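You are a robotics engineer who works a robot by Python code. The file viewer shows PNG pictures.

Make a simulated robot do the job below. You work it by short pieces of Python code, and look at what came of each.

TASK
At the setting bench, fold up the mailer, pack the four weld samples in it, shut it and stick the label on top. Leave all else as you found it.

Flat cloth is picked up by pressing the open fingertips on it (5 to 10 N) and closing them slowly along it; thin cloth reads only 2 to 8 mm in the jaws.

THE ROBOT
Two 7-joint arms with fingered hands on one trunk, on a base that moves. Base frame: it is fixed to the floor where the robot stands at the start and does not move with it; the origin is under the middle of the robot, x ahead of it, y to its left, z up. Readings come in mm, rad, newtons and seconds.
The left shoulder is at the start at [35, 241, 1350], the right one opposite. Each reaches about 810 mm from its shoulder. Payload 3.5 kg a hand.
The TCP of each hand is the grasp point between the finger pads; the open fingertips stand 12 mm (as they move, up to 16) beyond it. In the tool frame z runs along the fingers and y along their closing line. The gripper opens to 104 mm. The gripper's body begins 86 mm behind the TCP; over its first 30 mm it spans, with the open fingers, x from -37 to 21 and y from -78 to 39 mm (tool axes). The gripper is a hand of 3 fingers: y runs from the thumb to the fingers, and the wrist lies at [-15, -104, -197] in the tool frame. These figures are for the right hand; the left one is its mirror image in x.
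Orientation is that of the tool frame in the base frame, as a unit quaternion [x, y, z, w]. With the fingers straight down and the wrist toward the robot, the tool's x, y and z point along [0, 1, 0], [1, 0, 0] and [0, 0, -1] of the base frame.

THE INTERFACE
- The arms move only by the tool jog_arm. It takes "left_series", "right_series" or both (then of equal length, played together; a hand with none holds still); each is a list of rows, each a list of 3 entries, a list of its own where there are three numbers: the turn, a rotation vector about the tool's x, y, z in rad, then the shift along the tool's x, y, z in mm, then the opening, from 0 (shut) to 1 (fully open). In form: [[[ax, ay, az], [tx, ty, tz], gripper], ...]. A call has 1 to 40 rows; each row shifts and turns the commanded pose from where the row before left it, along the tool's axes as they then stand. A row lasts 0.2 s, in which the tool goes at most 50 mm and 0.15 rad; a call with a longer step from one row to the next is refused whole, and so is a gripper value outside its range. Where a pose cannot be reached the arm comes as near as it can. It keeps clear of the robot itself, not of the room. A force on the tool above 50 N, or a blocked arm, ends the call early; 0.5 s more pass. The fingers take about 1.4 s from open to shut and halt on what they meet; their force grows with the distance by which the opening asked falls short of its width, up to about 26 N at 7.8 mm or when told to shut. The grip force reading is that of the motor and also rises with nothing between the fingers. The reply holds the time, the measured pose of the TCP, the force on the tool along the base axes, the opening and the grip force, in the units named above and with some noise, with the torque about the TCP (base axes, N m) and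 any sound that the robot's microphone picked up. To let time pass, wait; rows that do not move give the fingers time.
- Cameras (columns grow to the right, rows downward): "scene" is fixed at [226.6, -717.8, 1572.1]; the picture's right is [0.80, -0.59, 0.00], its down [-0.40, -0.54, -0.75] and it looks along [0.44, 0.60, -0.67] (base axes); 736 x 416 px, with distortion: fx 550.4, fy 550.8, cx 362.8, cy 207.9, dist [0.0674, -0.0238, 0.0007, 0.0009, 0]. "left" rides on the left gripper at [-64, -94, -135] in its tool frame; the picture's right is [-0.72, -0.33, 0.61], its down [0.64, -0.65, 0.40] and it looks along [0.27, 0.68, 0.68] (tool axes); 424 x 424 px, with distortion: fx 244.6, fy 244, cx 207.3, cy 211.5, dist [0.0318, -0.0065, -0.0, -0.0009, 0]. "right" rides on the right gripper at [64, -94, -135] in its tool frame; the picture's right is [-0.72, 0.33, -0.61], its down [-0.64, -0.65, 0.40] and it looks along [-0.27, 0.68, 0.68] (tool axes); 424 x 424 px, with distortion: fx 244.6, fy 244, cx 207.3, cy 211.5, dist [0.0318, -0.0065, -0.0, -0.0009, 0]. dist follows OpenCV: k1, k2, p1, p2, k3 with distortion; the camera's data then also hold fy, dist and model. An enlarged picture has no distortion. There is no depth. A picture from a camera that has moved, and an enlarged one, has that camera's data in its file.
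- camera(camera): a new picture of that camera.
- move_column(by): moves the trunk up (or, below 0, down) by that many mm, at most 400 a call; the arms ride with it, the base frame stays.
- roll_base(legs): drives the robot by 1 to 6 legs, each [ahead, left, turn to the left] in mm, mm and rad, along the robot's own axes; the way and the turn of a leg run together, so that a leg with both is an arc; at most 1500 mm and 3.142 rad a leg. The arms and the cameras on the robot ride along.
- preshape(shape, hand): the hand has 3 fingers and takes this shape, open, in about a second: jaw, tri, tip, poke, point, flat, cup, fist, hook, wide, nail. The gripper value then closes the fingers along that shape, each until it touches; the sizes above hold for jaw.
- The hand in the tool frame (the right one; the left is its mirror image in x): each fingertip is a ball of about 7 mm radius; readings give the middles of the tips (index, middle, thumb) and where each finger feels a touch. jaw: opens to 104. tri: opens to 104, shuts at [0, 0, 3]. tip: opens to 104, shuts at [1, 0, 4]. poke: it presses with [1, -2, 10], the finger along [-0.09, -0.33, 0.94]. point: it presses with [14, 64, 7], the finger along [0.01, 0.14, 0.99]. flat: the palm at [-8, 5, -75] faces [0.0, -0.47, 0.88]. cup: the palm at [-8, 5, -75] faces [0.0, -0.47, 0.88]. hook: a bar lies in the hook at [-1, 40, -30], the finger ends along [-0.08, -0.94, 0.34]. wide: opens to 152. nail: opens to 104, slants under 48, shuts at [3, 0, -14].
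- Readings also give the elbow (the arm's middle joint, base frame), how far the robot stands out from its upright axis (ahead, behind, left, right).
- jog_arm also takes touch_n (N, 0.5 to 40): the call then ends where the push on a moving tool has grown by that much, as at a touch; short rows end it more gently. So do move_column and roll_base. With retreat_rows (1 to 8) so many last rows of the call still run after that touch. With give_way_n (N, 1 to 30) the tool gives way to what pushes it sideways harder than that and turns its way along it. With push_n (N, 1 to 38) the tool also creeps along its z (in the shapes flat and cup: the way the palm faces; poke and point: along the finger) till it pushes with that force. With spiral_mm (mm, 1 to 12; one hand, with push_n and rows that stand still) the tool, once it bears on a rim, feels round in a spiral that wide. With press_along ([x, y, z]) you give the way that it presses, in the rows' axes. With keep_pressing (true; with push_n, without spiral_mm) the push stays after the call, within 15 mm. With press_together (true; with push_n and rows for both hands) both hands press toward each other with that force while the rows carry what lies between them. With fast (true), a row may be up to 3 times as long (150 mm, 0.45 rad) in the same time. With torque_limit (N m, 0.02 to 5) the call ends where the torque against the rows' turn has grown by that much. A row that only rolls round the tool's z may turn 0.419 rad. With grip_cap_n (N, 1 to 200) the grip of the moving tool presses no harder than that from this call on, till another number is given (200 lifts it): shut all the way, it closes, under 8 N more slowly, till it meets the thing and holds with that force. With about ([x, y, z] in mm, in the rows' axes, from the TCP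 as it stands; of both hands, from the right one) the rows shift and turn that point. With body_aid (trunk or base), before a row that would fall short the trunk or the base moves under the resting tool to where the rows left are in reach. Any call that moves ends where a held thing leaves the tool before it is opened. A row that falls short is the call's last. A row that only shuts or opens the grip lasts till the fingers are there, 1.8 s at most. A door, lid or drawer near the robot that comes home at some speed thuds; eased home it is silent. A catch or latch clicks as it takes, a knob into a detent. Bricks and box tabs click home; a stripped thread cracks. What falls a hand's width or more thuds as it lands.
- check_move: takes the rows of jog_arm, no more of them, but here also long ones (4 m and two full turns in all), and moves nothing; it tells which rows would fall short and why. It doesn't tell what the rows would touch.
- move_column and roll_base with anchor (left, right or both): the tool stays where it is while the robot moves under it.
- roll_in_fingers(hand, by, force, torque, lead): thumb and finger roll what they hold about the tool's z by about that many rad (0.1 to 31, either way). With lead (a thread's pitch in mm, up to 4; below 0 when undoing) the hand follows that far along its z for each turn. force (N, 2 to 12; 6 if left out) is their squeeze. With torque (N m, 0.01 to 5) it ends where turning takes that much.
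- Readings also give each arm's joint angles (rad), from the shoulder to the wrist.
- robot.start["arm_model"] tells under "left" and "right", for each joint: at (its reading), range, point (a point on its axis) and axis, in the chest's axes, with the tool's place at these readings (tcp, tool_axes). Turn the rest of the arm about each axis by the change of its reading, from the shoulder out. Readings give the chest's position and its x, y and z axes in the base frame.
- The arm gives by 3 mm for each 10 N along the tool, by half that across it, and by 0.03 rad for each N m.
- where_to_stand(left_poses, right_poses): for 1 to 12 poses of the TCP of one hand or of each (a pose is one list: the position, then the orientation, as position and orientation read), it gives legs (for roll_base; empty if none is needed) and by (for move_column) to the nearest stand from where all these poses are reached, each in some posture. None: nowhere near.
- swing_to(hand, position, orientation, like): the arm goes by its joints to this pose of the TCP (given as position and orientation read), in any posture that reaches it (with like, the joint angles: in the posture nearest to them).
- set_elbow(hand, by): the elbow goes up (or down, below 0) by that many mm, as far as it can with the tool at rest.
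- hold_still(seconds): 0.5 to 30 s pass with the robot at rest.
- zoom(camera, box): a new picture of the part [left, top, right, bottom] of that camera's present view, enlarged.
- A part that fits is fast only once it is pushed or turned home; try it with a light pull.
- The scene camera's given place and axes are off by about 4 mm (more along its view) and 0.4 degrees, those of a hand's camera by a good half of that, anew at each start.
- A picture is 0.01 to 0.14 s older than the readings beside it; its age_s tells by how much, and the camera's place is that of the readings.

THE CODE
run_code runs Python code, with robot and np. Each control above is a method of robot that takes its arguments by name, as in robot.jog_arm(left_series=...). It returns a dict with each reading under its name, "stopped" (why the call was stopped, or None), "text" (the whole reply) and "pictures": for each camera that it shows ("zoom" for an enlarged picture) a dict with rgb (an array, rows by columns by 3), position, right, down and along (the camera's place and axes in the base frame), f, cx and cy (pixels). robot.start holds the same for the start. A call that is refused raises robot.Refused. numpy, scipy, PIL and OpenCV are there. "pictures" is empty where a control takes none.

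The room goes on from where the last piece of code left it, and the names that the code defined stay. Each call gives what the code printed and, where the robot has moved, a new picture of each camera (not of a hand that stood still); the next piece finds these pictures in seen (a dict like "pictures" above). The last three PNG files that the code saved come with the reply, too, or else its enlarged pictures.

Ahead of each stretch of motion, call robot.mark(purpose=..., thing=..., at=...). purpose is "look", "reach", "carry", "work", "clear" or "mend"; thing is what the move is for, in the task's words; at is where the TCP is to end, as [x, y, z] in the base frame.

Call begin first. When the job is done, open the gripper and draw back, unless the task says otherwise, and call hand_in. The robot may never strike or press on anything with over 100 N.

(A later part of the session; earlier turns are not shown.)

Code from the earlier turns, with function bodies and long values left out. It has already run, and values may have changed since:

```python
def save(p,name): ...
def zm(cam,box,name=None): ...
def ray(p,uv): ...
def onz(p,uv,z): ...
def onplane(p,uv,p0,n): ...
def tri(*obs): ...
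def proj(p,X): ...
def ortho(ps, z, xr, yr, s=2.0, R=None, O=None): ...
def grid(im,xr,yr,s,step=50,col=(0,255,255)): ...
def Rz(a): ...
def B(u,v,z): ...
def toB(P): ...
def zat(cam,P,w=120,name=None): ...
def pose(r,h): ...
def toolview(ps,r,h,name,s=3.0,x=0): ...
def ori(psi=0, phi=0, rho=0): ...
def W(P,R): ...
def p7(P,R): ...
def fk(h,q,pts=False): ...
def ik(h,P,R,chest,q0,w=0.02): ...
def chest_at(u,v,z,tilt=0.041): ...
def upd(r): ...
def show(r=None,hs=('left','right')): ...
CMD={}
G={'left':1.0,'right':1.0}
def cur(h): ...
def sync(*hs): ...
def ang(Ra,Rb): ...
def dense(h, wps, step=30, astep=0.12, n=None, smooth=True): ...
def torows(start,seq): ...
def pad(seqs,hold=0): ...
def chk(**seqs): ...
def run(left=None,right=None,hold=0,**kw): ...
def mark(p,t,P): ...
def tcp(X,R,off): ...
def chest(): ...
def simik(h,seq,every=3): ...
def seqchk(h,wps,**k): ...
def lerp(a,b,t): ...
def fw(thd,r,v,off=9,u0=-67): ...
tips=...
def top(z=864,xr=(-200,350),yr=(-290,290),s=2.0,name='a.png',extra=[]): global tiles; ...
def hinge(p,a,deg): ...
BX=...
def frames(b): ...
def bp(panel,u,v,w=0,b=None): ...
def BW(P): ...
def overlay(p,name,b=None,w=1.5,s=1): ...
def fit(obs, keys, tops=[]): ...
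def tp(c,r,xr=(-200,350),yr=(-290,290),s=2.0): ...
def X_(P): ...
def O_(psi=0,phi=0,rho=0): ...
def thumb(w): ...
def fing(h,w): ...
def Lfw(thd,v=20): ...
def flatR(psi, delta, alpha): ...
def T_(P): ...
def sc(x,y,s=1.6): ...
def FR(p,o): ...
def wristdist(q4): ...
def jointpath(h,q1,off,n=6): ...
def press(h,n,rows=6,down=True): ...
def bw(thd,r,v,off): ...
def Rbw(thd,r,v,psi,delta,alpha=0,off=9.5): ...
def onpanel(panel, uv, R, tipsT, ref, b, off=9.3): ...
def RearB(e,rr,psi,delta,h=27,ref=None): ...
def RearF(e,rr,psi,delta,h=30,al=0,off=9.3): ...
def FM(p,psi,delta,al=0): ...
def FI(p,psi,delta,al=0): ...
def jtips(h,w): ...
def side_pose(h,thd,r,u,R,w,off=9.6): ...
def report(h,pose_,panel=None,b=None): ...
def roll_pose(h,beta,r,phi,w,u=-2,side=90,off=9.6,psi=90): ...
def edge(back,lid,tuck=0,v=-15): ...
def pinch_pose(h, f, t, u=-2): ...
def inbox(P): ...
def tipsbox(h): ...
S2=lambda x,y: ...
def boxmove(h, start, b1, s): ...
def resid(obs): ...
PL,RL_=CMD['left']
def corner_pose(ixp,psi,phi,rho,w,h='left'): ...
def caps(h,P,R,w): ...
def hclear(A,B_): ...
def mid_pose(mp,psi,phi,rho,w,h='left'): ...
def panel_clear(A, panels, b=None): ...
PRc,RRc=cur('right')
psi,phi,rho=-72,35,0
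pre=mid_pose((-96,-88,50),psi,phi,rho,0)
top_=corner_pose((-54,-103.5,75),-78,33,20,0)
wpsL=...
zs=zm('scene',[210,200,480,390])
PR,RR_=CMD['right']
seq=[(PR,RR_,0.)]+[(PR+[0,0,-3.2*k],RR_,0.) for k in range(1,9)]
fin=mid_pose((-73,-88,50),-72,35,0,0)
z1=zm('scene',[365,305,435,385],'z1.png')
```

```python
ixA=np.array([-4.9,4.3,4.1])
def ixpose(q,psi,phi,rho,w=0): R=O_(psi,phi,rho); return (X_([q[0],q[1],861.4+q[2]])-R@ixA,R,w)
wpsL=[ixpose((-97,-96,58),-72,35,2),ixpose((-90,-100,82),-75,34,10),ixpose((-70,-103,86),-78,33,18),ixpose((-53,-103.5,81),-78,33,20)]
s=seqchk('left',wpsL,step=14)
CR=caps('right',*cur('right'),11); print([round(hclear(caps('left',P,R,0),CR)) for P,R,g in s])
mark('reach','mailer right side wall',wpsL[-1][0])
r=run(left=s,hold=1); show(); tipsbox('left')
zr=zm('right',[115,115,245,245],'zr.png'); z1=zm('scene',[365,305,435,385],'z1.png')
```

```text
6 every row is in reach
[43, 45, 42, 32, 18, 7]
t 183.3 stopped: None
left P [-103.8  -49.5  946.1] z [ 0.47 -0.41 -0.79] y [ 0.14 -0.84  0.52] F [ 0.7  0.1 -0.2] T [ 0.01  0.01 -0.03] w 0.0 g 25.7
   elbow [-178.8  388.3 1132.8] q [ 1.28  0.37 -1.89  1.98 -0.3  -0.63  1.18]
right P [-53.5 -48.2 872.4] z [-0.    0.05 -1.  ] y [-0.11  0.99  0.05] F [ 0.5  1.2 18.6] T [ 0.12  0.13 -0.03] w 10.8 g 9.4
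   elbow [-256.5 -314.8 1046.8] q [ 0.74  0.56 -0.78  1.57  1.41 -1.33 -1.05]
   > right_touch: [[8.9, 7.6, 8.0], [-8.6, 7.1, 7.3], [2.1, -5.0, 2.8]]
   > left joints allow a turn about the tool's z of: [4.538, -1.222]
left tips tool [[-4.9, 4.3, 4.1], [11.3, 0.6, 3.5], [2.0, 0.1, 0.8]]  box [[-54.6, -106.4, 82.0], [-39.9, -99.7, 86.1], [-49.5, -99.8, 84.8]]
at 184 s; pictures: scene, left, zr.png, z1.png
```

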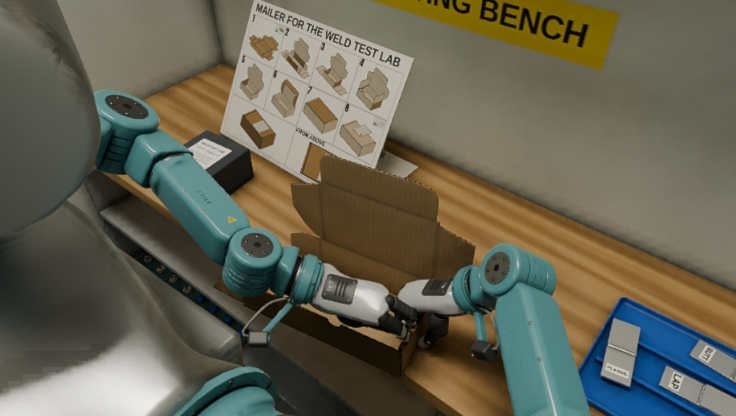

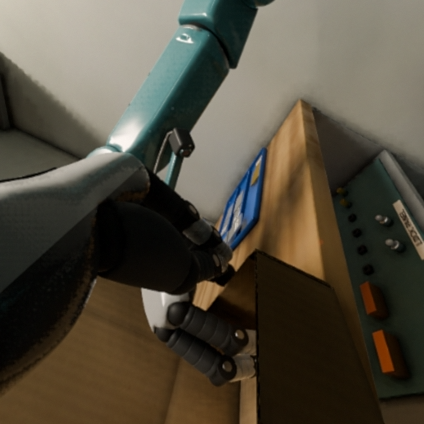

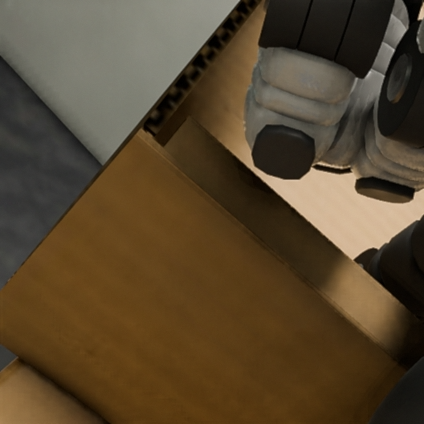

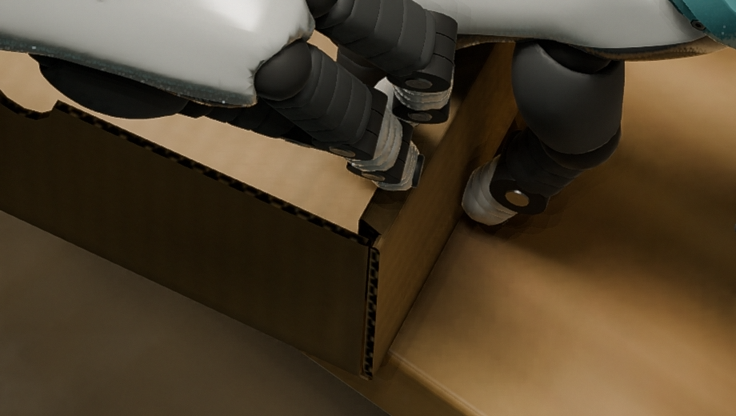

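```python
def tri2(p1,a,p2,b):
    o1,d1=ray(p1,a); o2,d2=ray(p2,b); A=np.array([d1,-d2]).T; t=np.linalg.lstsq(A,o2-o1,rcond=None)[0]; q1=o1+t[0]*d1; q2=o2+t[1]*d2
    return toB((q1+q2)/2),float(np.linalg.norm(q1-q2))
for n,a,b in [('ridge end',(360,217),(190,118)),('outer top',(377,248),(140,131)),('index',(399,171),(296,132))]:
    P,e=tri2(z1,a,zr,b); print(n,inbox(P),round(e,1))
print(proj(z1,BW(tips('left'))),proj(zr,BW(tips('left'))))
```

```text
ridge end [ -65.5 -100.8   66.1] 0.9
outer top [ -70.2 -108.    63.5] 0.5
index [ -55.  -106.7   79.7] 2.2
[[399.8 159.6]
 [400.6  98.9]
 [385.5 129. ]] [[301.2 122.6]
 [402.3 151.3]
 [350.  112.8]]
at 184 s; pictures: none, as the robot has not moved
```

```python
sync('left')
wpsL=[ixpose((-53,-103.2,77),-78,33,20),ixpose((-53,-103.2,62),-78,33,20)]
mark('work','mailer right side wall',wpsL[-1][0])
r=run(left=dense('left',wpsL,step=2.5),hold=2,touch_n=26); show(); tipsbox('left')
zr=zm('right',[115,115,245,245],'zr.png'); z1=zm('scene',[365,305,435,385],'z1.png')
```

```text
t 186.4 stopped: None
left P [-102.   -48.8  934.7] z [ 0.48 -0.4  -0.78] y [ 0.13 -0.85  0.52] F [ 2.   1.2 15.9] T [-0.11  0.03  0.03] w 0.0 g 5.1
   elbow [-183.8  389.9 1124.2] q [ 1.24  0.37 -1.88  1.95 -0.35 -0.61  1.17]
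right P [-53.5 -48.2 872.4] z [-0.    0.05 -1.  ] y [-0.11  0.99  0.05] F [ 1.5  0.4 19.9] T [ 0.1   0.16 -0.03] w 10.8 g 8.6
   elbow [-256.5 -314.8 1046.8] q [ 0.74  0.56 -0.78  1.57  1.41 -1.33 -1.05]
   > left_mean force: [1.07, 1.57, 15.83]
   > left_touch: [[-6.7, 3.4, 6.5], -, -]
   > right_mean force: [0.96, 0.31, 19.42]
   > right_touch: [[9.2, 8.2, 9.4], [-8.3, 7.9, 7.7], [2.3, -5.5, 3.3]]
   > left joints allow a turn about the tool's z of: [5.061, -1.571]
left tips tool [[-7.1, 5.8, 5.4], [10.9, 2.1, 3.0], [0.8, -0.9, 0.8]]  box [[-54.1, -108.3, 69.6], [-38.6, -100.5, 75.9], [-48.7, -98.8, 72.5]]
   touch box [[-53.3, -106.7, 67.6], None, None]
at 186 s; pictures: scene, left, zr.png, z1.png
```

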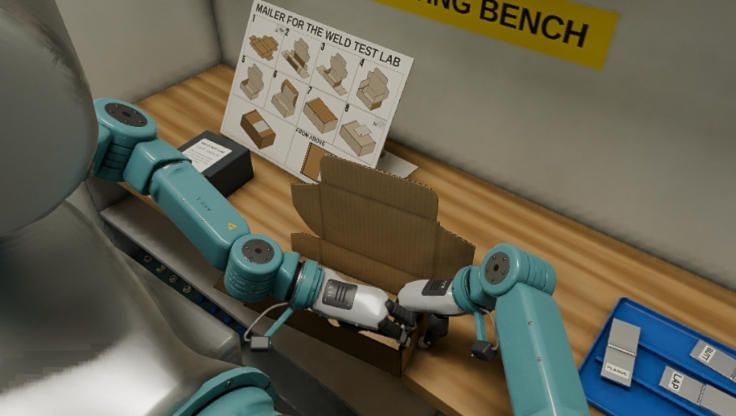

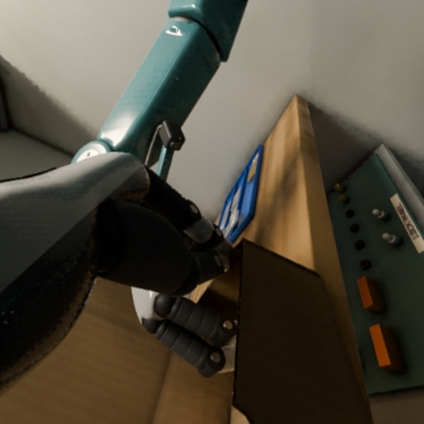

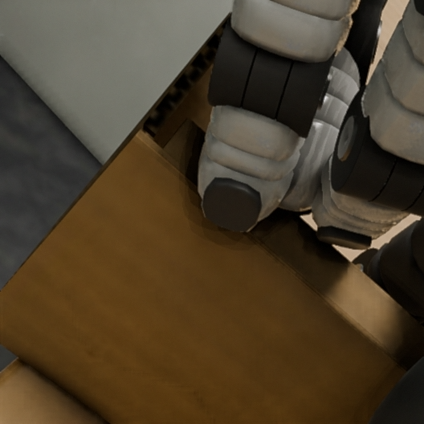

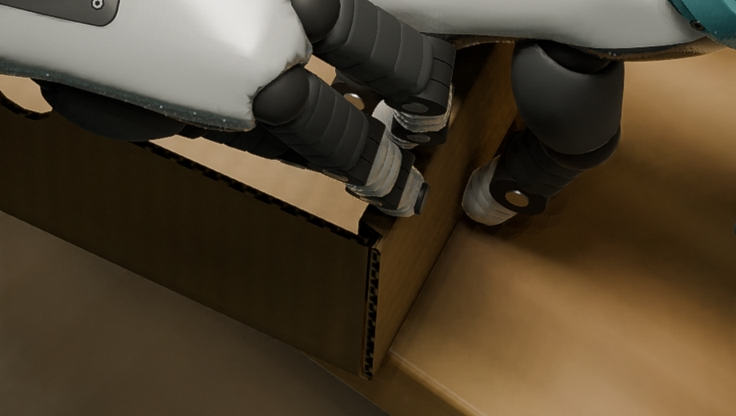

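```python
PL,RL_=CMD['left']; dv=Rz(np.radians(BX['yaw']))@np.array([0,1.,0])
seq=[(PL-dv*1.0*min(k,2)/2+[0,0,-2.0*k],RL_,0.) for k in range(1,7)]
mark('work','mailer right side wall',seq[-1][0])
r=run(left=seq,hold=2,touch_n=20); show(); tipsbox('left')
zr=zm('right',[115,115,245,245],'zr.png'); z1=zm('scene',[365,305,435,385],'z1.png')
```

```text
t 188.2 stopped: None
left P [-102.5  -49.5  931.2] z [ 0.48 -0.41 -0.77] y [ 0.12 -0.84  0.53] F [-0.1  5.8 34.5] T [-0.25 -0.02  0.01] w 0.0 g 5.3
   elbow [-189.6  391.1 1115.6] q [ 1.21  0.37 -1.86  1.94 -0.38 -0.59  1.17]
right P [-53.7 -47.8 872.6] z [-0.    0.05 -1.  ] y [-0.11  0.99  0.05] F [ 0.9 -1.7 17.9] T [ 0.13  0.12 -0.04] w 10.6 g 8.9
   elbow [-256.5 -314.8 1046.8] q [ 0.74  0.55 -0.78  1.57  1.41 -1.33 -1.05]
   > left_mean force: [-2.16, 5.95, 34.68]
   > left_touch: [[-8.8, 4.7, 8.5], -, [0.6, -0.1, 6.4]]
   > right_mean force: [2.0, -0.65, 18.65]
   > right_touch: [[9.4, 7.1, 9.3], [-7.9, 6.7, 8.3], [2.1, -6.4, 2.7]]
   > left joints allow a turn about the tool's z of: [5.061, -1.745]
left tips tool [[-7.2, 8.1, 5.8], [10.9, 2.1, 3.0], [0.6, -0.5, 0.5]]  box [[-54.7, -111.1, 67.0], [-39.2, -101.1, 72.4], [-49.6, -99.7, 69.4]]
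   touch box [[-55.0, -109.9, 62.6], None, [-47.2, -102.9, 65.0]]
at 188 s; pictures: scene, zr.png, z1.png
```

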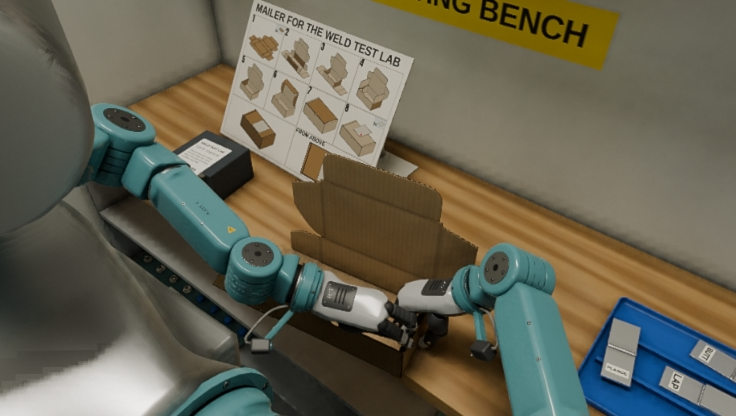

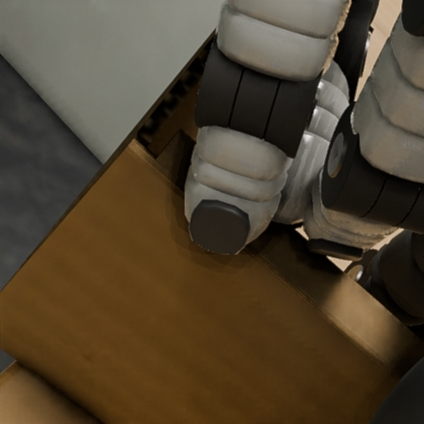

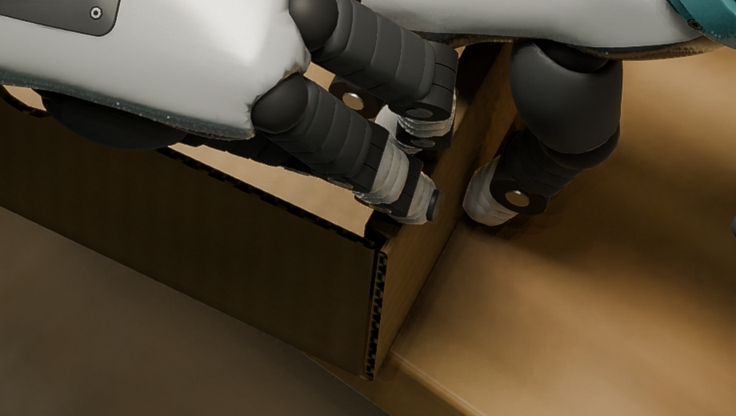

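```python
print([k for k in r.keys()])
z1=zm('scene',[385,325,425,365],'z1.png'); zr=zm('right',[140,140,200,200],'zr.png'); zs=zm('scene',[270,150,500,390]); overlay(zs,'zs.png',s=2)
```

```text
['stopped', 'text', 'time_s', 'left_position', 'left_orientation', 'left_wrist_force', 'left_mean force', 'left_wrist_torque', 'left_gripper_width', 'left_grip_force', 'left_shape', 'left_fingertips', 'left_touch', 'left_joint angles', 'left_elbow', 'right_position', 'right_orientation', 'right_wrist_force', 'right_mean force', 'right_wrist_torque', 'right_gripper_width', 'right_grip_force', 'right_shape', 'right_fingertips', 'right_touch', 'right_joint angles', 'right_elbow', "left joints allow a turn about the tool's z of", 'trunk travel left (down, up)', 'robot x, y, heading', 'stands out', 'chest position', 'chest axes', 'pictures']
at 188 s; pictures: z1.png, zr.png, zs.png
```

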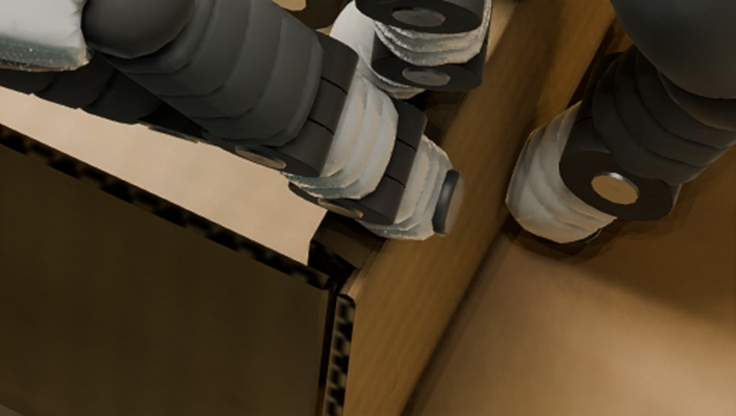

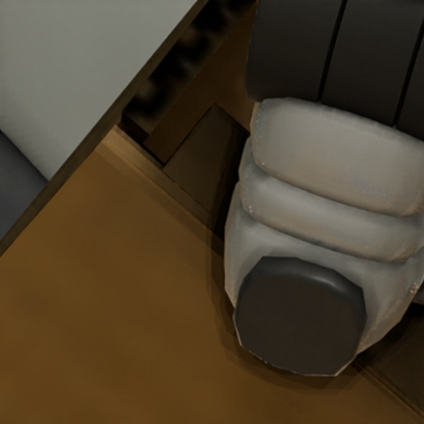

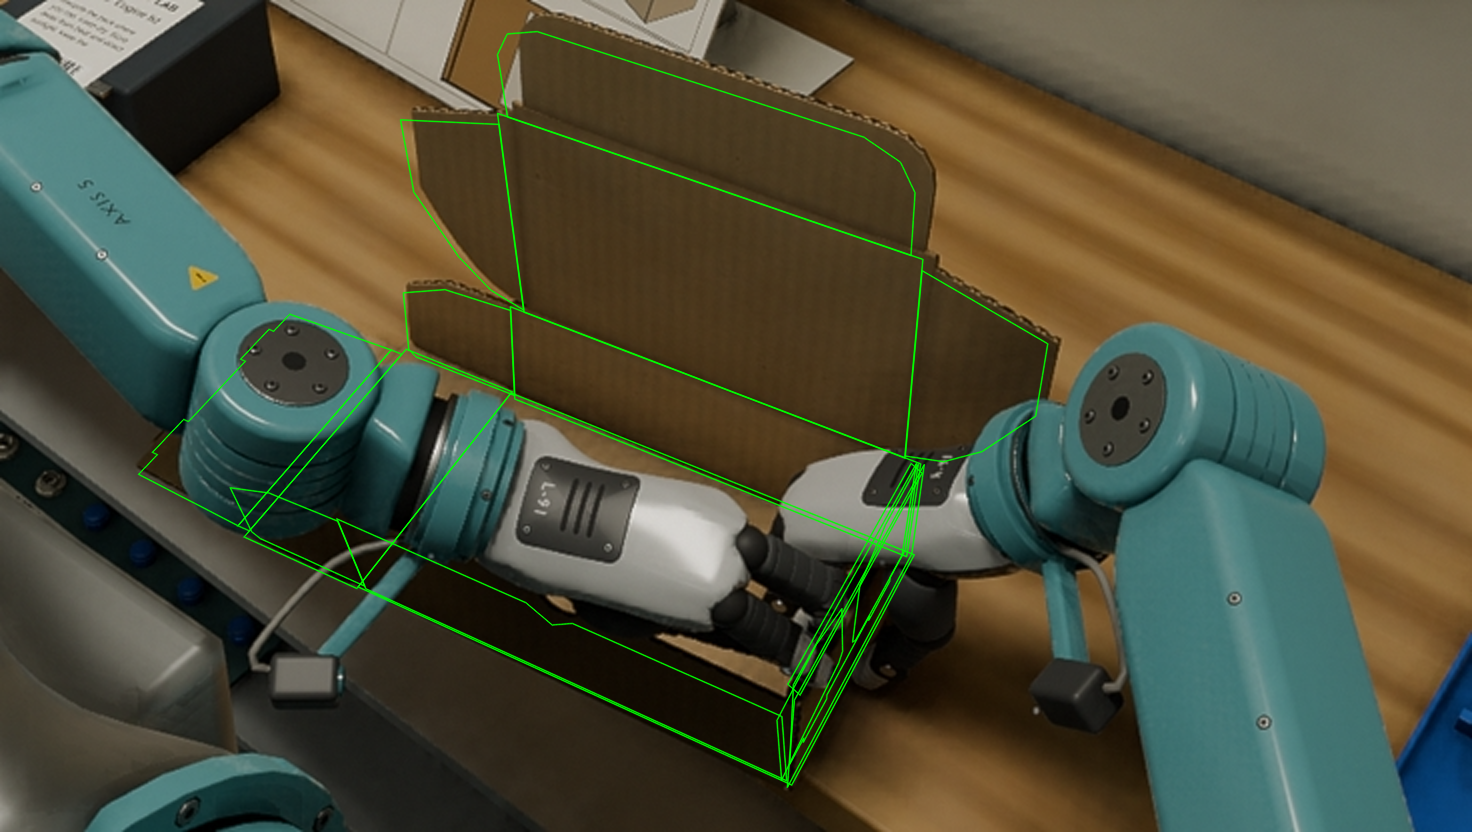

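```python
for n,a,b in [('ridge end',(310,240),(215,104)),('hinge end',(358,272),(163,168)),('outer top',(347,296),(113,127))]:
    P,e=tri2(z1,a,zr,b); print(n,inbox(P),round(e,1))
b0=dict(BX)
obs=[(zs,S2(408,286),'earBL',(112,167,0)),(zs,S2(452,282),'earBL',(125,142,0)),(zs,S2(936,256),'lid',(259.5,-97.5,0)),(zs,S2(515,103),'lid',(259.5,97.5,0)),(zs,S2(1058,340),'wingR',(234,-151,0)),(zs,S2(413,109),'wingL',(234,151,0)),(zs,S2(787,787),'sideR',(-68,-108,0)),(z1,(345,297),'sideR',(-68,-171,0)),(z1,(330,283),'front',(-129.5,-105,0)),(zs,S2(137,470),'inL',(-61,238.5,0))]
fit(obs,['u','v','z','yaw','roll','front','back','lid']); resid(obs); BX.update(b0)
zb=zm('right',[250,270,340,360],'zb.png')
```

```text
ridge end [ -66.3 -102.7   64.8] 1.2
hinge end [ -66.6 -109.9   63.1] 0.9
outer top [ -70.8 -110.2   63.4] 1.1
{'u': -67.7, 'v': 59.5, 'z': 857.9, 'yaw': 9.8, 'roll': 1.3, 'front': 89.5, 'back': 85.0, 'lid': 8.1} rms 0.43 max 1.3
earBL (112, 167, 0) [-0.2 -0.7]
earBL (125, 142, 0) [-0.7 -0.3]
lid (259.5, -97.5, 0) [ 0.3 -0.5]
lid (259.5, 97.5, 0) [-0.4  0.4]
wingR (234, -151, 0) [-0.2  0.4]
wingL (234, 151, 0) [1.  0.1]
sideR (-68, -108, 0) [0.8 1.5]
sideR (-68, -171, 0) [ 0.1 -7. ]
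front (-129.5, -105, 0) [-4.5 -3.1]
inL (-61, 238.5, 0) [0.3 0.1]
at 188 s; pictures: zb.png
```

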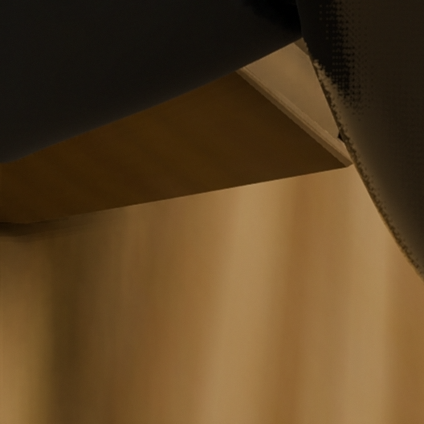

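```python
PL,RL_=CMD['left']
seq=[(PL+dv*1.2*min(k,3)+[0,0,-1.0*k],RL_,0.) for k in range(1,5)]
mark('work','mailer right side wall',seq[-1][0])
r=run(left=seq,hold=3); show(); tipsbox('left')
z1=zm('scene',[385,325,425,365],'z1.png'); zr=zm('right',[140,140,200,200],'zr.png')
```

```text
t 190.1 stopped: None
left P [-102.1  -46.   927. ] z [ 0.48 -0.41 -0.77] y [ 0.12 -0.84  0.53] F [-0.8  4.4 31.1] T [-0.25 -0.1   0.04] w 0.0 g 13.3
   elbow [-192.6  396.  1112.3] q [ 1.2   0.38 -1.86  1.93 -0.4  -0.58  1.17]
right P [-53.7 -47.8 872.4] z [-0.    0.05 -1.  ] y [-0.11  0.99  0.05] F [ 0.8 -0.9 18.5] T [ 0.11  0.16 -0.06] w 10.6 g 8.8
   elbow [-256.5 -314.8 1046.8] q [ 0.74  0.55 -0.78  1.57  1.41 -1.33 -1.05]
   > left_mean force: [-2.69, 4.21, 30.9]
   > left_touch: [[-6.0, 10.5, 7.0], [6.8, 4.5, 5.8], [-0.2, 2.1, 4.7]]
   > right_mean force: [1.66, -0.99, 18.29]
   > right_touch: [[9.4, 7.7, 8.4], [-7.9, 7.0, 7.7], [2.1, -6.4, 3.4]]
   > left joints allow a turn about the tool's z of: [4.887, -1.745]
   > heard: click, click
left tips tool [[-6.4, 13.5, 6.4], [11.7, 1.9, 2.0], [-0.2, 2.1, -0.5]]  box [[-52.9, -112.5, 65.5], [-37.9, -96.9, 69.2], [-49.8, -98.2, 67.0]]
   touch box [[-52.2, -110.2, 63.6], [-40.9, -101.9, 65.9], [-47.7, -100.8, 63.0]]
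at 190 s; pictures: scene, left, z1.png, zr.png
```

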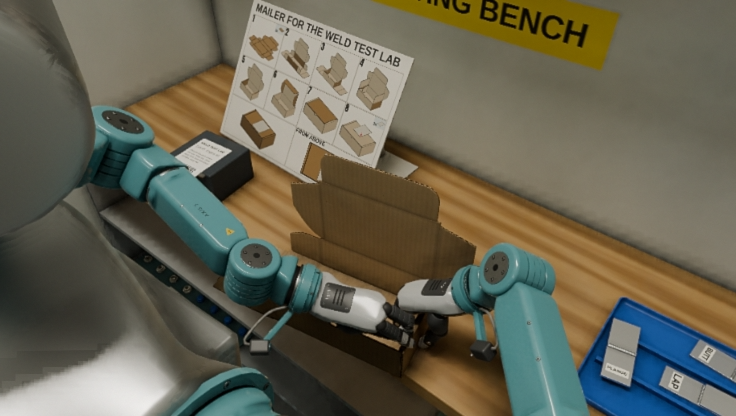

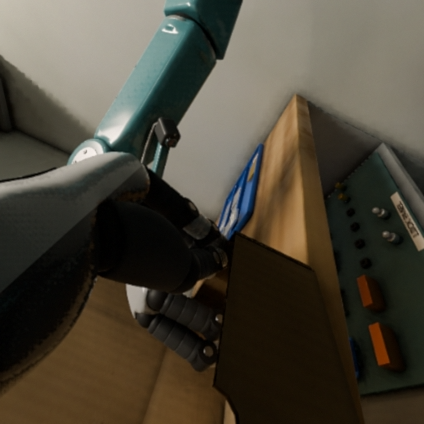

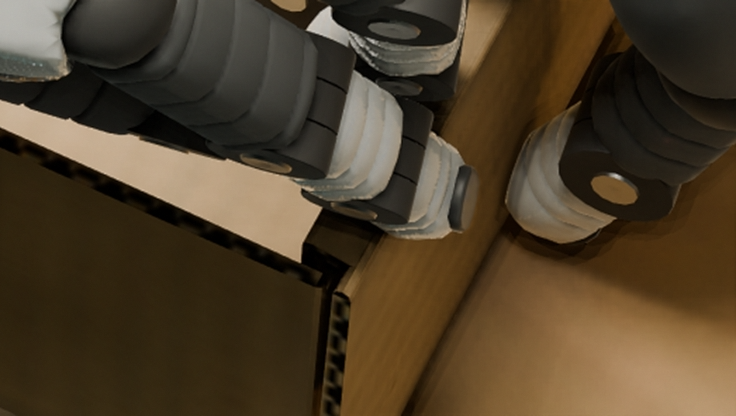

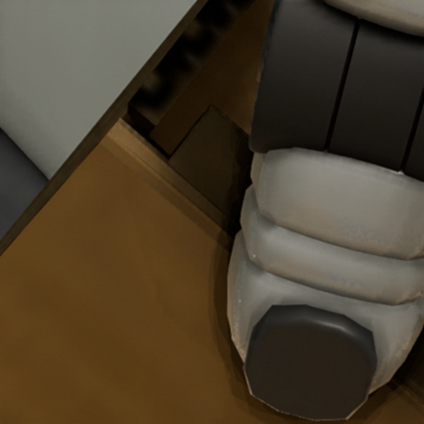

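```python
BX.update(topR=90,inR=90,front=89,back=86.5,lid=7,tuck=2,sideR=90)
PL,RL_=CMD['left']; PR,RR_=CMD['right']; PLa=cur('left')[0]; PRa=cur('right')[0]
Re=O_(0,0,-30)
def bx(u,v,h): return X_([u,v,861.4+h])
wL=[(PL+[0,0,24],RL_,0),(PL+[0,0,52],RL_,10),(bx(-45,-30,135),O_(-55,22,5),30),(bx(-20,90,150),O_(-20,5,-18),50),(bx(0,190,125),Re,60)]
sl=dense('left',wL,step=30)
Rh_=O_(90,2,0)
wR=[(PR+[0,0,11],RR_,11),(PR+[0,0,20],RR_,26),(PR+[0,0,88],RR_,28),(bx(0,-60,88),Rh_,18),(bx(0,-28,60),Rh_,10),(bx(0,-28,16),Rh_,10)]
G['right']=10.6/104
sr=dense('right',wR,step=20)
n0=4; sr=[(PR,RR_,0.)]*n0+sr
print(len(sl),len(sr)); P_=pad({'left':sl,'right':sr})
print([round(hclear(caps('left',a[0],a[1],a[2]*104),caps('right',b[0],b[1],b[2]*104))) for a,b in zip(P_['left'],P_['right'])])
print([panel_clear(caps('left',a[0],a[1],a[2]*104),['lid','wingL','tuck','front','earFL','earBL']) for a in sl])
print([panel_clear(caps('right',a[0],a[1],a[2]*104),['lid','wingR','tuck','front','sideR','inR']) for a in sr])
chk(left=sl,right=sr)
s=seqchk('left',wL+[(bx(0,152,30),Re,None),(bx(0,114,30),Re,None),(bx(0,62,30),Re,None)])
```

```text
17 16
[6, 7, 13, 22, 23, 26, 25, 29, 41, 48, 44, 47, 54, 75, 105, 139, 169]
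[(8.5, 'front'), (28.9, 'front'), (37.5, 'front'), (44.1, 'front'), (49.1, 'front'), (53.1, 'front'), (56.6, 'front'), (60.1, 'front'), (54.1, 'lid'), (46.0, 'lid'), (38.1, 'lid'), (30.5, 'lid'), (23.3, 'lid'), (17.5, 'wingL'), (12.5, 'wingL'), (12.4, 'wingL'), (35.4, 'wingL')]
[(-4.0, 'inR'), (-4.0, 'inR'), (-4.0, 'inR'), (-4.0, 'inR'), (0.2, 'inR'), (4.7, 'inR'), (5.0, 'inR'), (8.9, 'inR'), (19.7, 'inR'), (16.4, 'sideR'), (17.6, 'inR'), (11.8, 'tuck'), (8.7, 'tuck'), (8.9, 'tuck'), (10.3, 'lid'), (9.6, 'wingR')]
check 17 rows: every row is in reach
left fingertips at the last pose, as now bent (base frame): [[477.0, -109.0, 985.0], [459.0, -98.0, 980.0], [463.0, -106.0, 988.0]]
right fingertips at the last pose, as now bent (base frame): [[543.0, -297.0, 876.0], [558.0, -288.0, 876.0], [556.0, -312.0, 876.0]]
23 every row is in reach
at 190 s; pictures: scene
```

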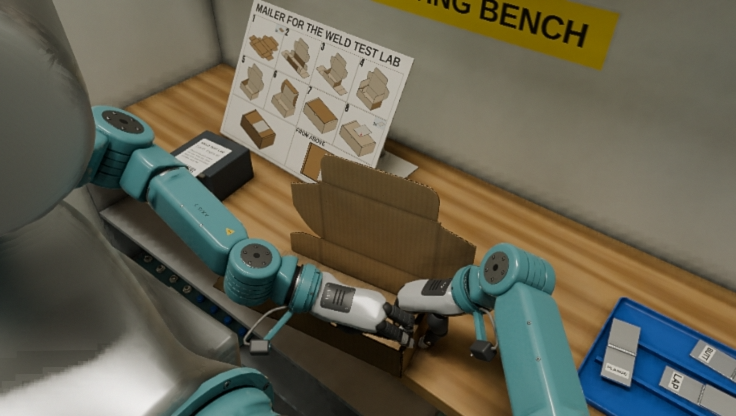

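```python
wL=[(PL+[0,0,24],RL_,12),(PL+[0,0,52],RL_,16),(bx(-45,-30,135),O_(-55,22,5),30),(bx(-26,90,150),O_(-20,5,-18),50),(bx(0,192,125),Re,60)]
sl=dense('left',wL,step=30)
wR=[(PR+[0,0,11],RR_,12),(PR+[0,0,20],RR_,26),(PR+[-3,0,90],RR_,28),(bx(-10,-60,90),Rh_,18),(bx(-9,-28,60),Rh_,10),(bx(-8,-28,16),Rh_,10),(bx(-8,-28,9),Rh_,10)]
sr=[(PR,RR_,0.)]*4+dense('right',wR,step=20)
sr+=[(bx(-8,-28,3),Rh_,10/104),(bx(-8,-28,-1.5),Rh_,10/104)]
mark('reach','mailer left ears',wL[-1][0])
r=run(left=sl,right=sr,hold=1,grip_cap_n=200); show(); tipsbox('right')
r=upd(robot.preshape(shape='wide',hand='left')); G['left']=1.0; tipsbox('left'); print(r['left_gripper_width'])
zs=zm('scene',[210,170,500,390]); overlay(zs,'zs.png',s=2)
pr=robot.camera(camera='right')['pictures']['right']; overlay(pr,'r.png',s=2)
pl=robot.camera(camera='left')['pictures']['left']; overlay(pl,'l.png',s=2)
```

```text
t 195.3 stopped: None
left P [-96.5 243.5 986.9] z [ 0.08 -0.49 -0.87] y [ 0.99  0.16 -0.  ] F [-0.7 -0.2  0.6] T [ 0.03 -0.01 -0.06] w 57.7 g 0.1
   elbow [-338.9  584.  1201.7] q [ 1.26  1.26 -1.57  2.45  0.5  -0.92  1.83]
right P [-73.6  30.8 875. ] z [ 0.    0.04 -1.  ] y [-0.17  0.99  0.04] F [-3.1 -1.9 30.9] T [-0.41  0.09 -0.05] w 10.0 g 0.1
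   elbow [-239.4 -269.1 1036.2] q [ 0.78  0.4  -0.89  1.59  1.3  -1.32 -0.91]
   > right_touch: [-, -, [3.8, -14.2, 12.3]]
   > left joints allow a turn about the tool's z of: [0.698, -1.571]
   > right joints allow a turn about the tool's z of: [2.269, -2.443]
right tips tool [[6.7, 12.0, 4.5], [-11.2, 11.7, 3.8], [1.5, -10.8, 3.5]]  box [[-15.2, -13.5, 9.5], [2.7, -13.8, 10.3], [-10.0, -36.3, 9.7]]
   touch box [None, None, [-12.3, -39.4, 0.8]]
left tips tool [[-5.8, 81.7, -13.9], [10.8, 80.3, -11.0], [0.4, -82.4, -12.8]]  box [[85.8, 189.7, 140.5], [84.5, 202.6, 129.7], [-78.3, 195.7, 136.5]]
148.9
at 196 s; pictures: scene, right, left, zs.png, r.png, l.png
```

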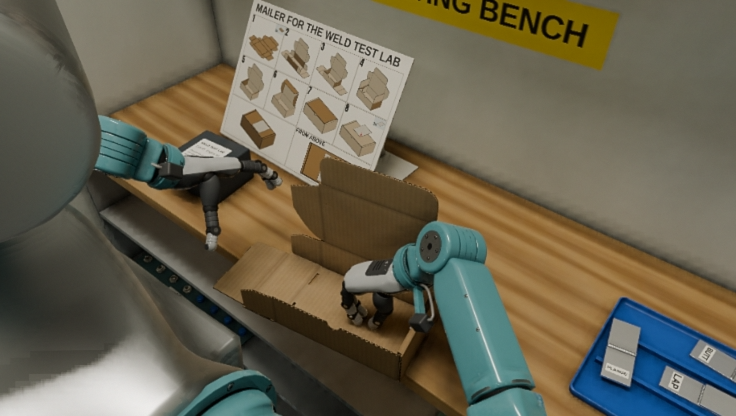

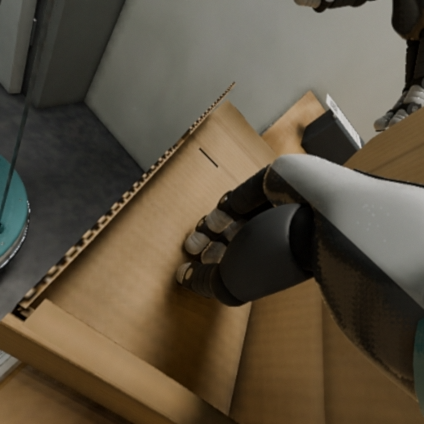

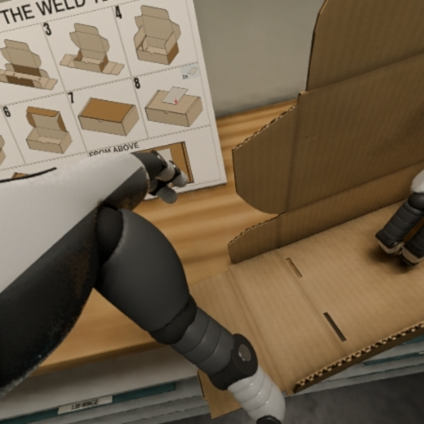

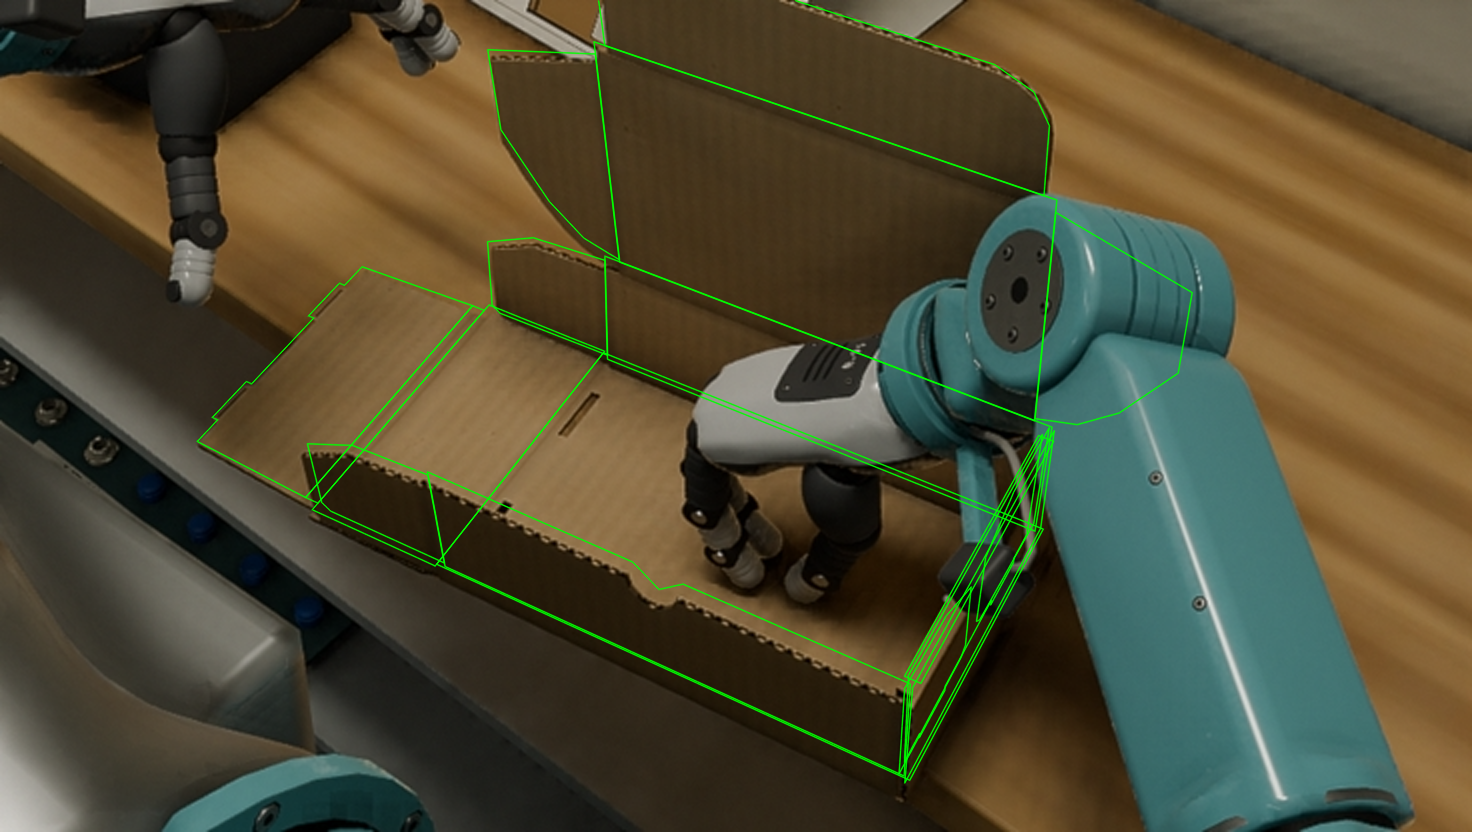

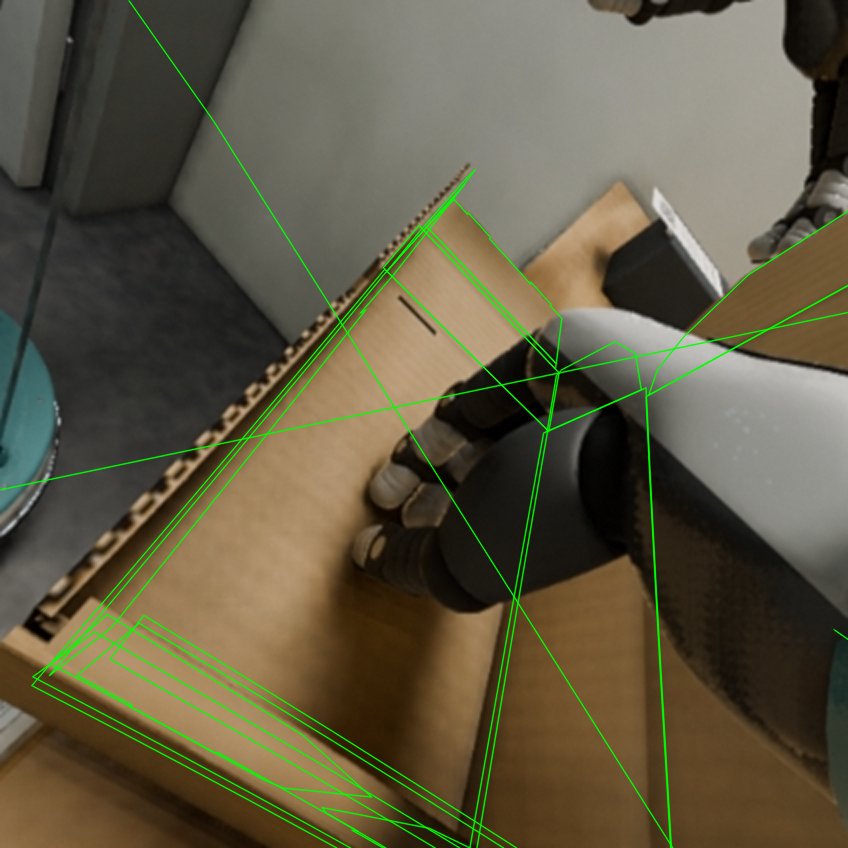

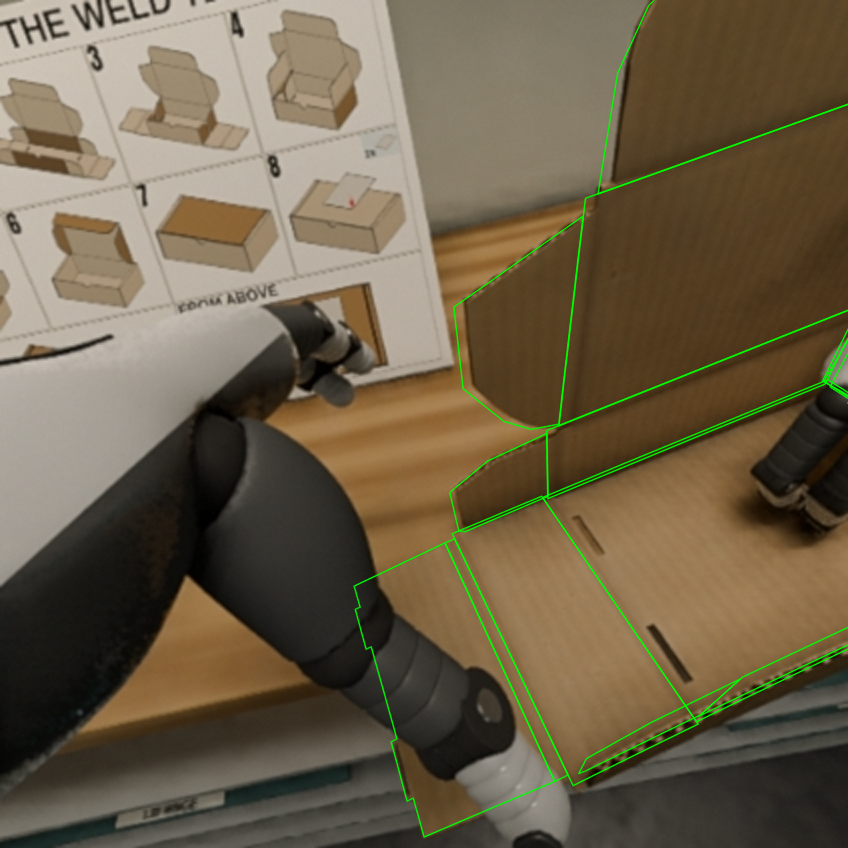

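```python
zl=zm('left',[185,190,385,420],'zl.png'); z1=zm('scene',[205,225,335,325],'z1.png'); z2=zm('scene',[350,310,430,390],'z2.png')
```

```text
at 196 s; pictures: zl.png, z1.png, z2.png
```

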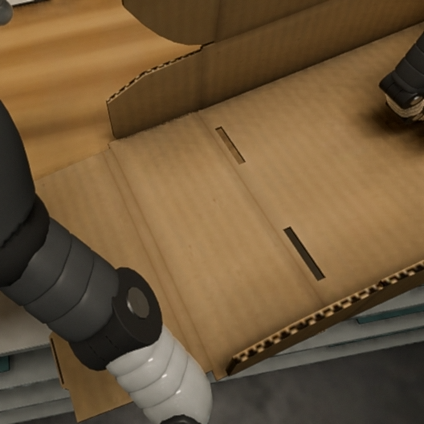

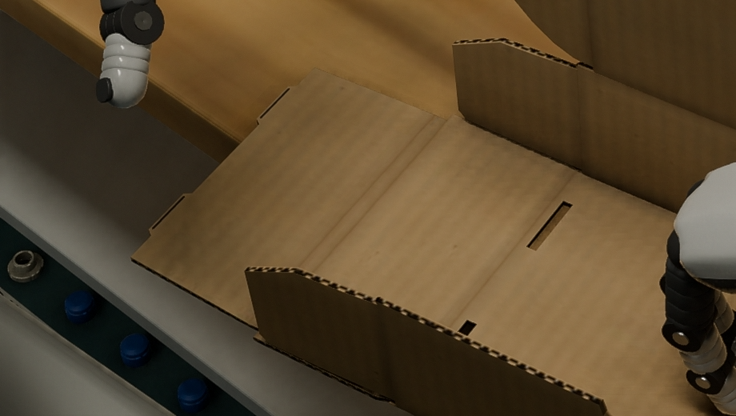

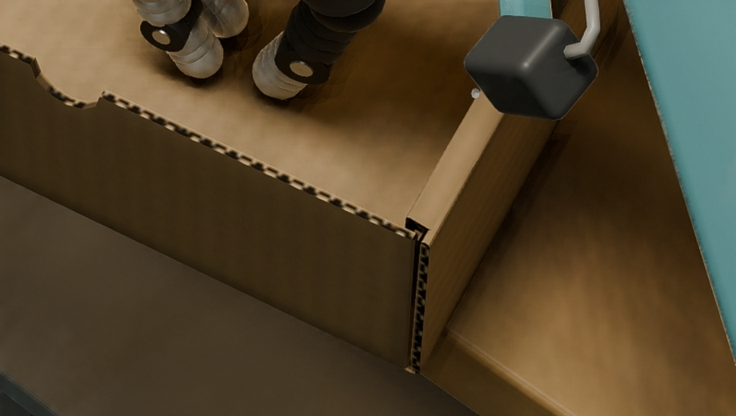

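```python
obs=[(z1,(131,259),'inL',(-61,238.5,1.5)),(z1,(317,70),'inL',(61,238.5,1.5)),(z1,(568,203),'floor',(49,101.5,1.5)),(z1,(531,248),'floor',(21,101.5,1.5)),(z1,(454,42),'earBL',(112,167,0)),(z1,(503,39),'earBL',(125,142,0)),(z1,(246,270),'earFL',(-112,167,0)),(z1,(296,270),'earFL',(-125,142,0)),
(z2,(413,234),'front',(-129.5,-105,0)),(z2,(414,372),'sideR',(-68,-108,0)),(z2,(427,245),'sideR',(-68,-171,0)),(z2,(106,95),'front',(-129.5,-11,0)),(z2,(35,60),'front',(-129.5,11,0)),
(zl,(219,127),'floor',(49,101.5,1.5)),(zl,(242,163),'floor',(21,101.5,1.5)),(zl,(287,228),'floor',(-21,101.5,1.5)),(zl,(321,279),'floor',(-49,101.5,1.5)),(zl,(107,101),'earBL',(112,167,0)),(zl,(235,358),'earFL',(-112,167,0)),(zl,(79,421),'inL',(-61,238.5,1.5))]
fit(obs,['u','v','yaw','front','back']); resid(obs)
```

```text
{'u': -74.8, 'v': 53.6, 'yaw': 8.6, 'front': 89.4, 'back': 86.7} rms 0.54 max 1.65
inL (-61, 238.5, 1.5) [-0.4 -0.8]
inL (61, 238.5, 1.5) [-1.2 -2.5]
floor (49, 101.5, 1.5) [ 0.8 -2.5]
floor (21, 101.5, 1.5) [ 0.5 -1.3]
earBL (112, 167, 0) [ 0.3 -1.6]
earBL (125, 142, 0) [ 1.2 -2.1]
earFL (-112, 167, 0) [ 1.3 -4.5]
earFL (-125, 142, 0) [ 0.4 -1.8]
front (-129.5, -105, 0) [3.2 4.4]
sideR (-68, -108, 0) [1.6 2.2]
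sideR (-68, -171, 0) [-0.8 -1.9]
front (-129.5, -11, 0) [-3.1 -1.4]
front (-129.5, 11, 0) [-1.6  1.4]
floor (49, 101.5, 1.5) [-0.7  1.2]
floor (21, 101.5, 1.5) [0.9 0.9]
floor (-21, 101.5, 1.5) [-0.3 -0.5]
floor (-49, 101.5, 1.5) [ 0.9 -0.4]
earBL (112, 167, 0) [0.8 2.8]
earFL (-112, 167, 0) [0.7 0.6]
inL (-61, 238.5, 1.5) [2.5 1.7]
at 196 s; pictures: none, as the robot has not moved
```

```python
WM={'left':152.,'right':104.}
def zw(w): return 3.5-16.3*(max(0,w-100)/49.)**2
Re=O_(0,0,-30)
def ear_pose(th,r=48,h=33,du=1.5,extra=0):
    t=np.radians(th); half=67-r*np.sin(t)+(8.7+extra)*np.cos(t); v=105+r*np.cos(t)+(8.7+extra)*np.sin(t); w=min(152,2*half-14.6)
    return (bx(du,v,h)-Re@np.array([0,0,zw(w)]),Re,w/152.*104)   # dense() scales by 104
sync('left')
st=ear_pose(0,51,34,2.5,8); print(st[0],st[2])
w1=[(st[0]+Re@np.array([0,0,-45.]),Re,104),st]
w2=[ear_pose(10,50),ear_pose(25,49),ear_pose(45),ear_pose(65),ear_pose(85),ear_pose(100)]
for p in w2: print(inbox(p[0]),p[2]*152/104)
sq=dense('left',w1,step=25); CM=dict(CMD); CMD['left']=(sq[-1][0],sq[-1][1]); sq2=dense('left',w2,step=10,n=12); CMD.update(CM)
chk(left=sq+sq2)
mark('work','mailer left ears',w2[-1][0])
r=run(left=sq+sq2,hold=1); show(hs=('left',)); tipsbox('left')
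BX.update(earFL=100,earBL=100)
overlay(robot.camera(camera='left')['pictures']['left'],'l.png',s=2); zs=zm('scene',[205,200,385,350]); overlay(zs,'zs.png',s=2)
```

```text
[-94.4 200.9 882.5] 104.0
[  1.5 156.3  33.9] 119.17083713571937
[  1.5 154.8  36. ] 93.75316584384917
[  1.5 146.8  36. ] 63.82140699873737
[  1.5 134.9  36. ] 39.748010198769784
[  1.5 119.6  36. ] 25.281818907001675
[  1.5 107.   36. ] 21.83697741942345
check 17 rows: every row is in reach
left fingertips at the last pose, as now bent (base frame): [[565.0, -148.0, 913.0], [558.0, -136.0, 902.0], [414.0, -213.0, 909.0]]
t 200.3 stopped: None
left P [-91.2 164.  899. ] z [ 0.08 -0.49 -0.87] y [0.99 0.16 0.  ] F [-1.4  8.3  1.8] T [-0.14 -0.01  0.21] w 126.6 g 4.3
   elbow [-280.2  522.6 1120.5] q [ 1.03  0.88 -1.61  2.24  0.15 -1.05  2.02]
   > left_touch: [[-7.9, 61.9, -22.7], -, [-1.0, -63.9, -3.4]]
   > right_touch: [-, -, [4.3, -16.5, 12.3]]
   > left joints allow a turn about the tool's z of: [5.934, -1.745]
left tips tool [[-4.5, 71.0, -4.2], [11.1, 68.8, -3.3], [1.9, -68.5, -5.3]]  box [[71.3, 110.8, 43.5], [68.9, 123.8, 34.9], [-68.3, 115.0, 41.2]]
   touch box [[62.1, 117.0, 61.2], None, [-63.7, 111.6, 41.0]]
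at 200 s; pictures: scene, left, l.png, zs.png
```

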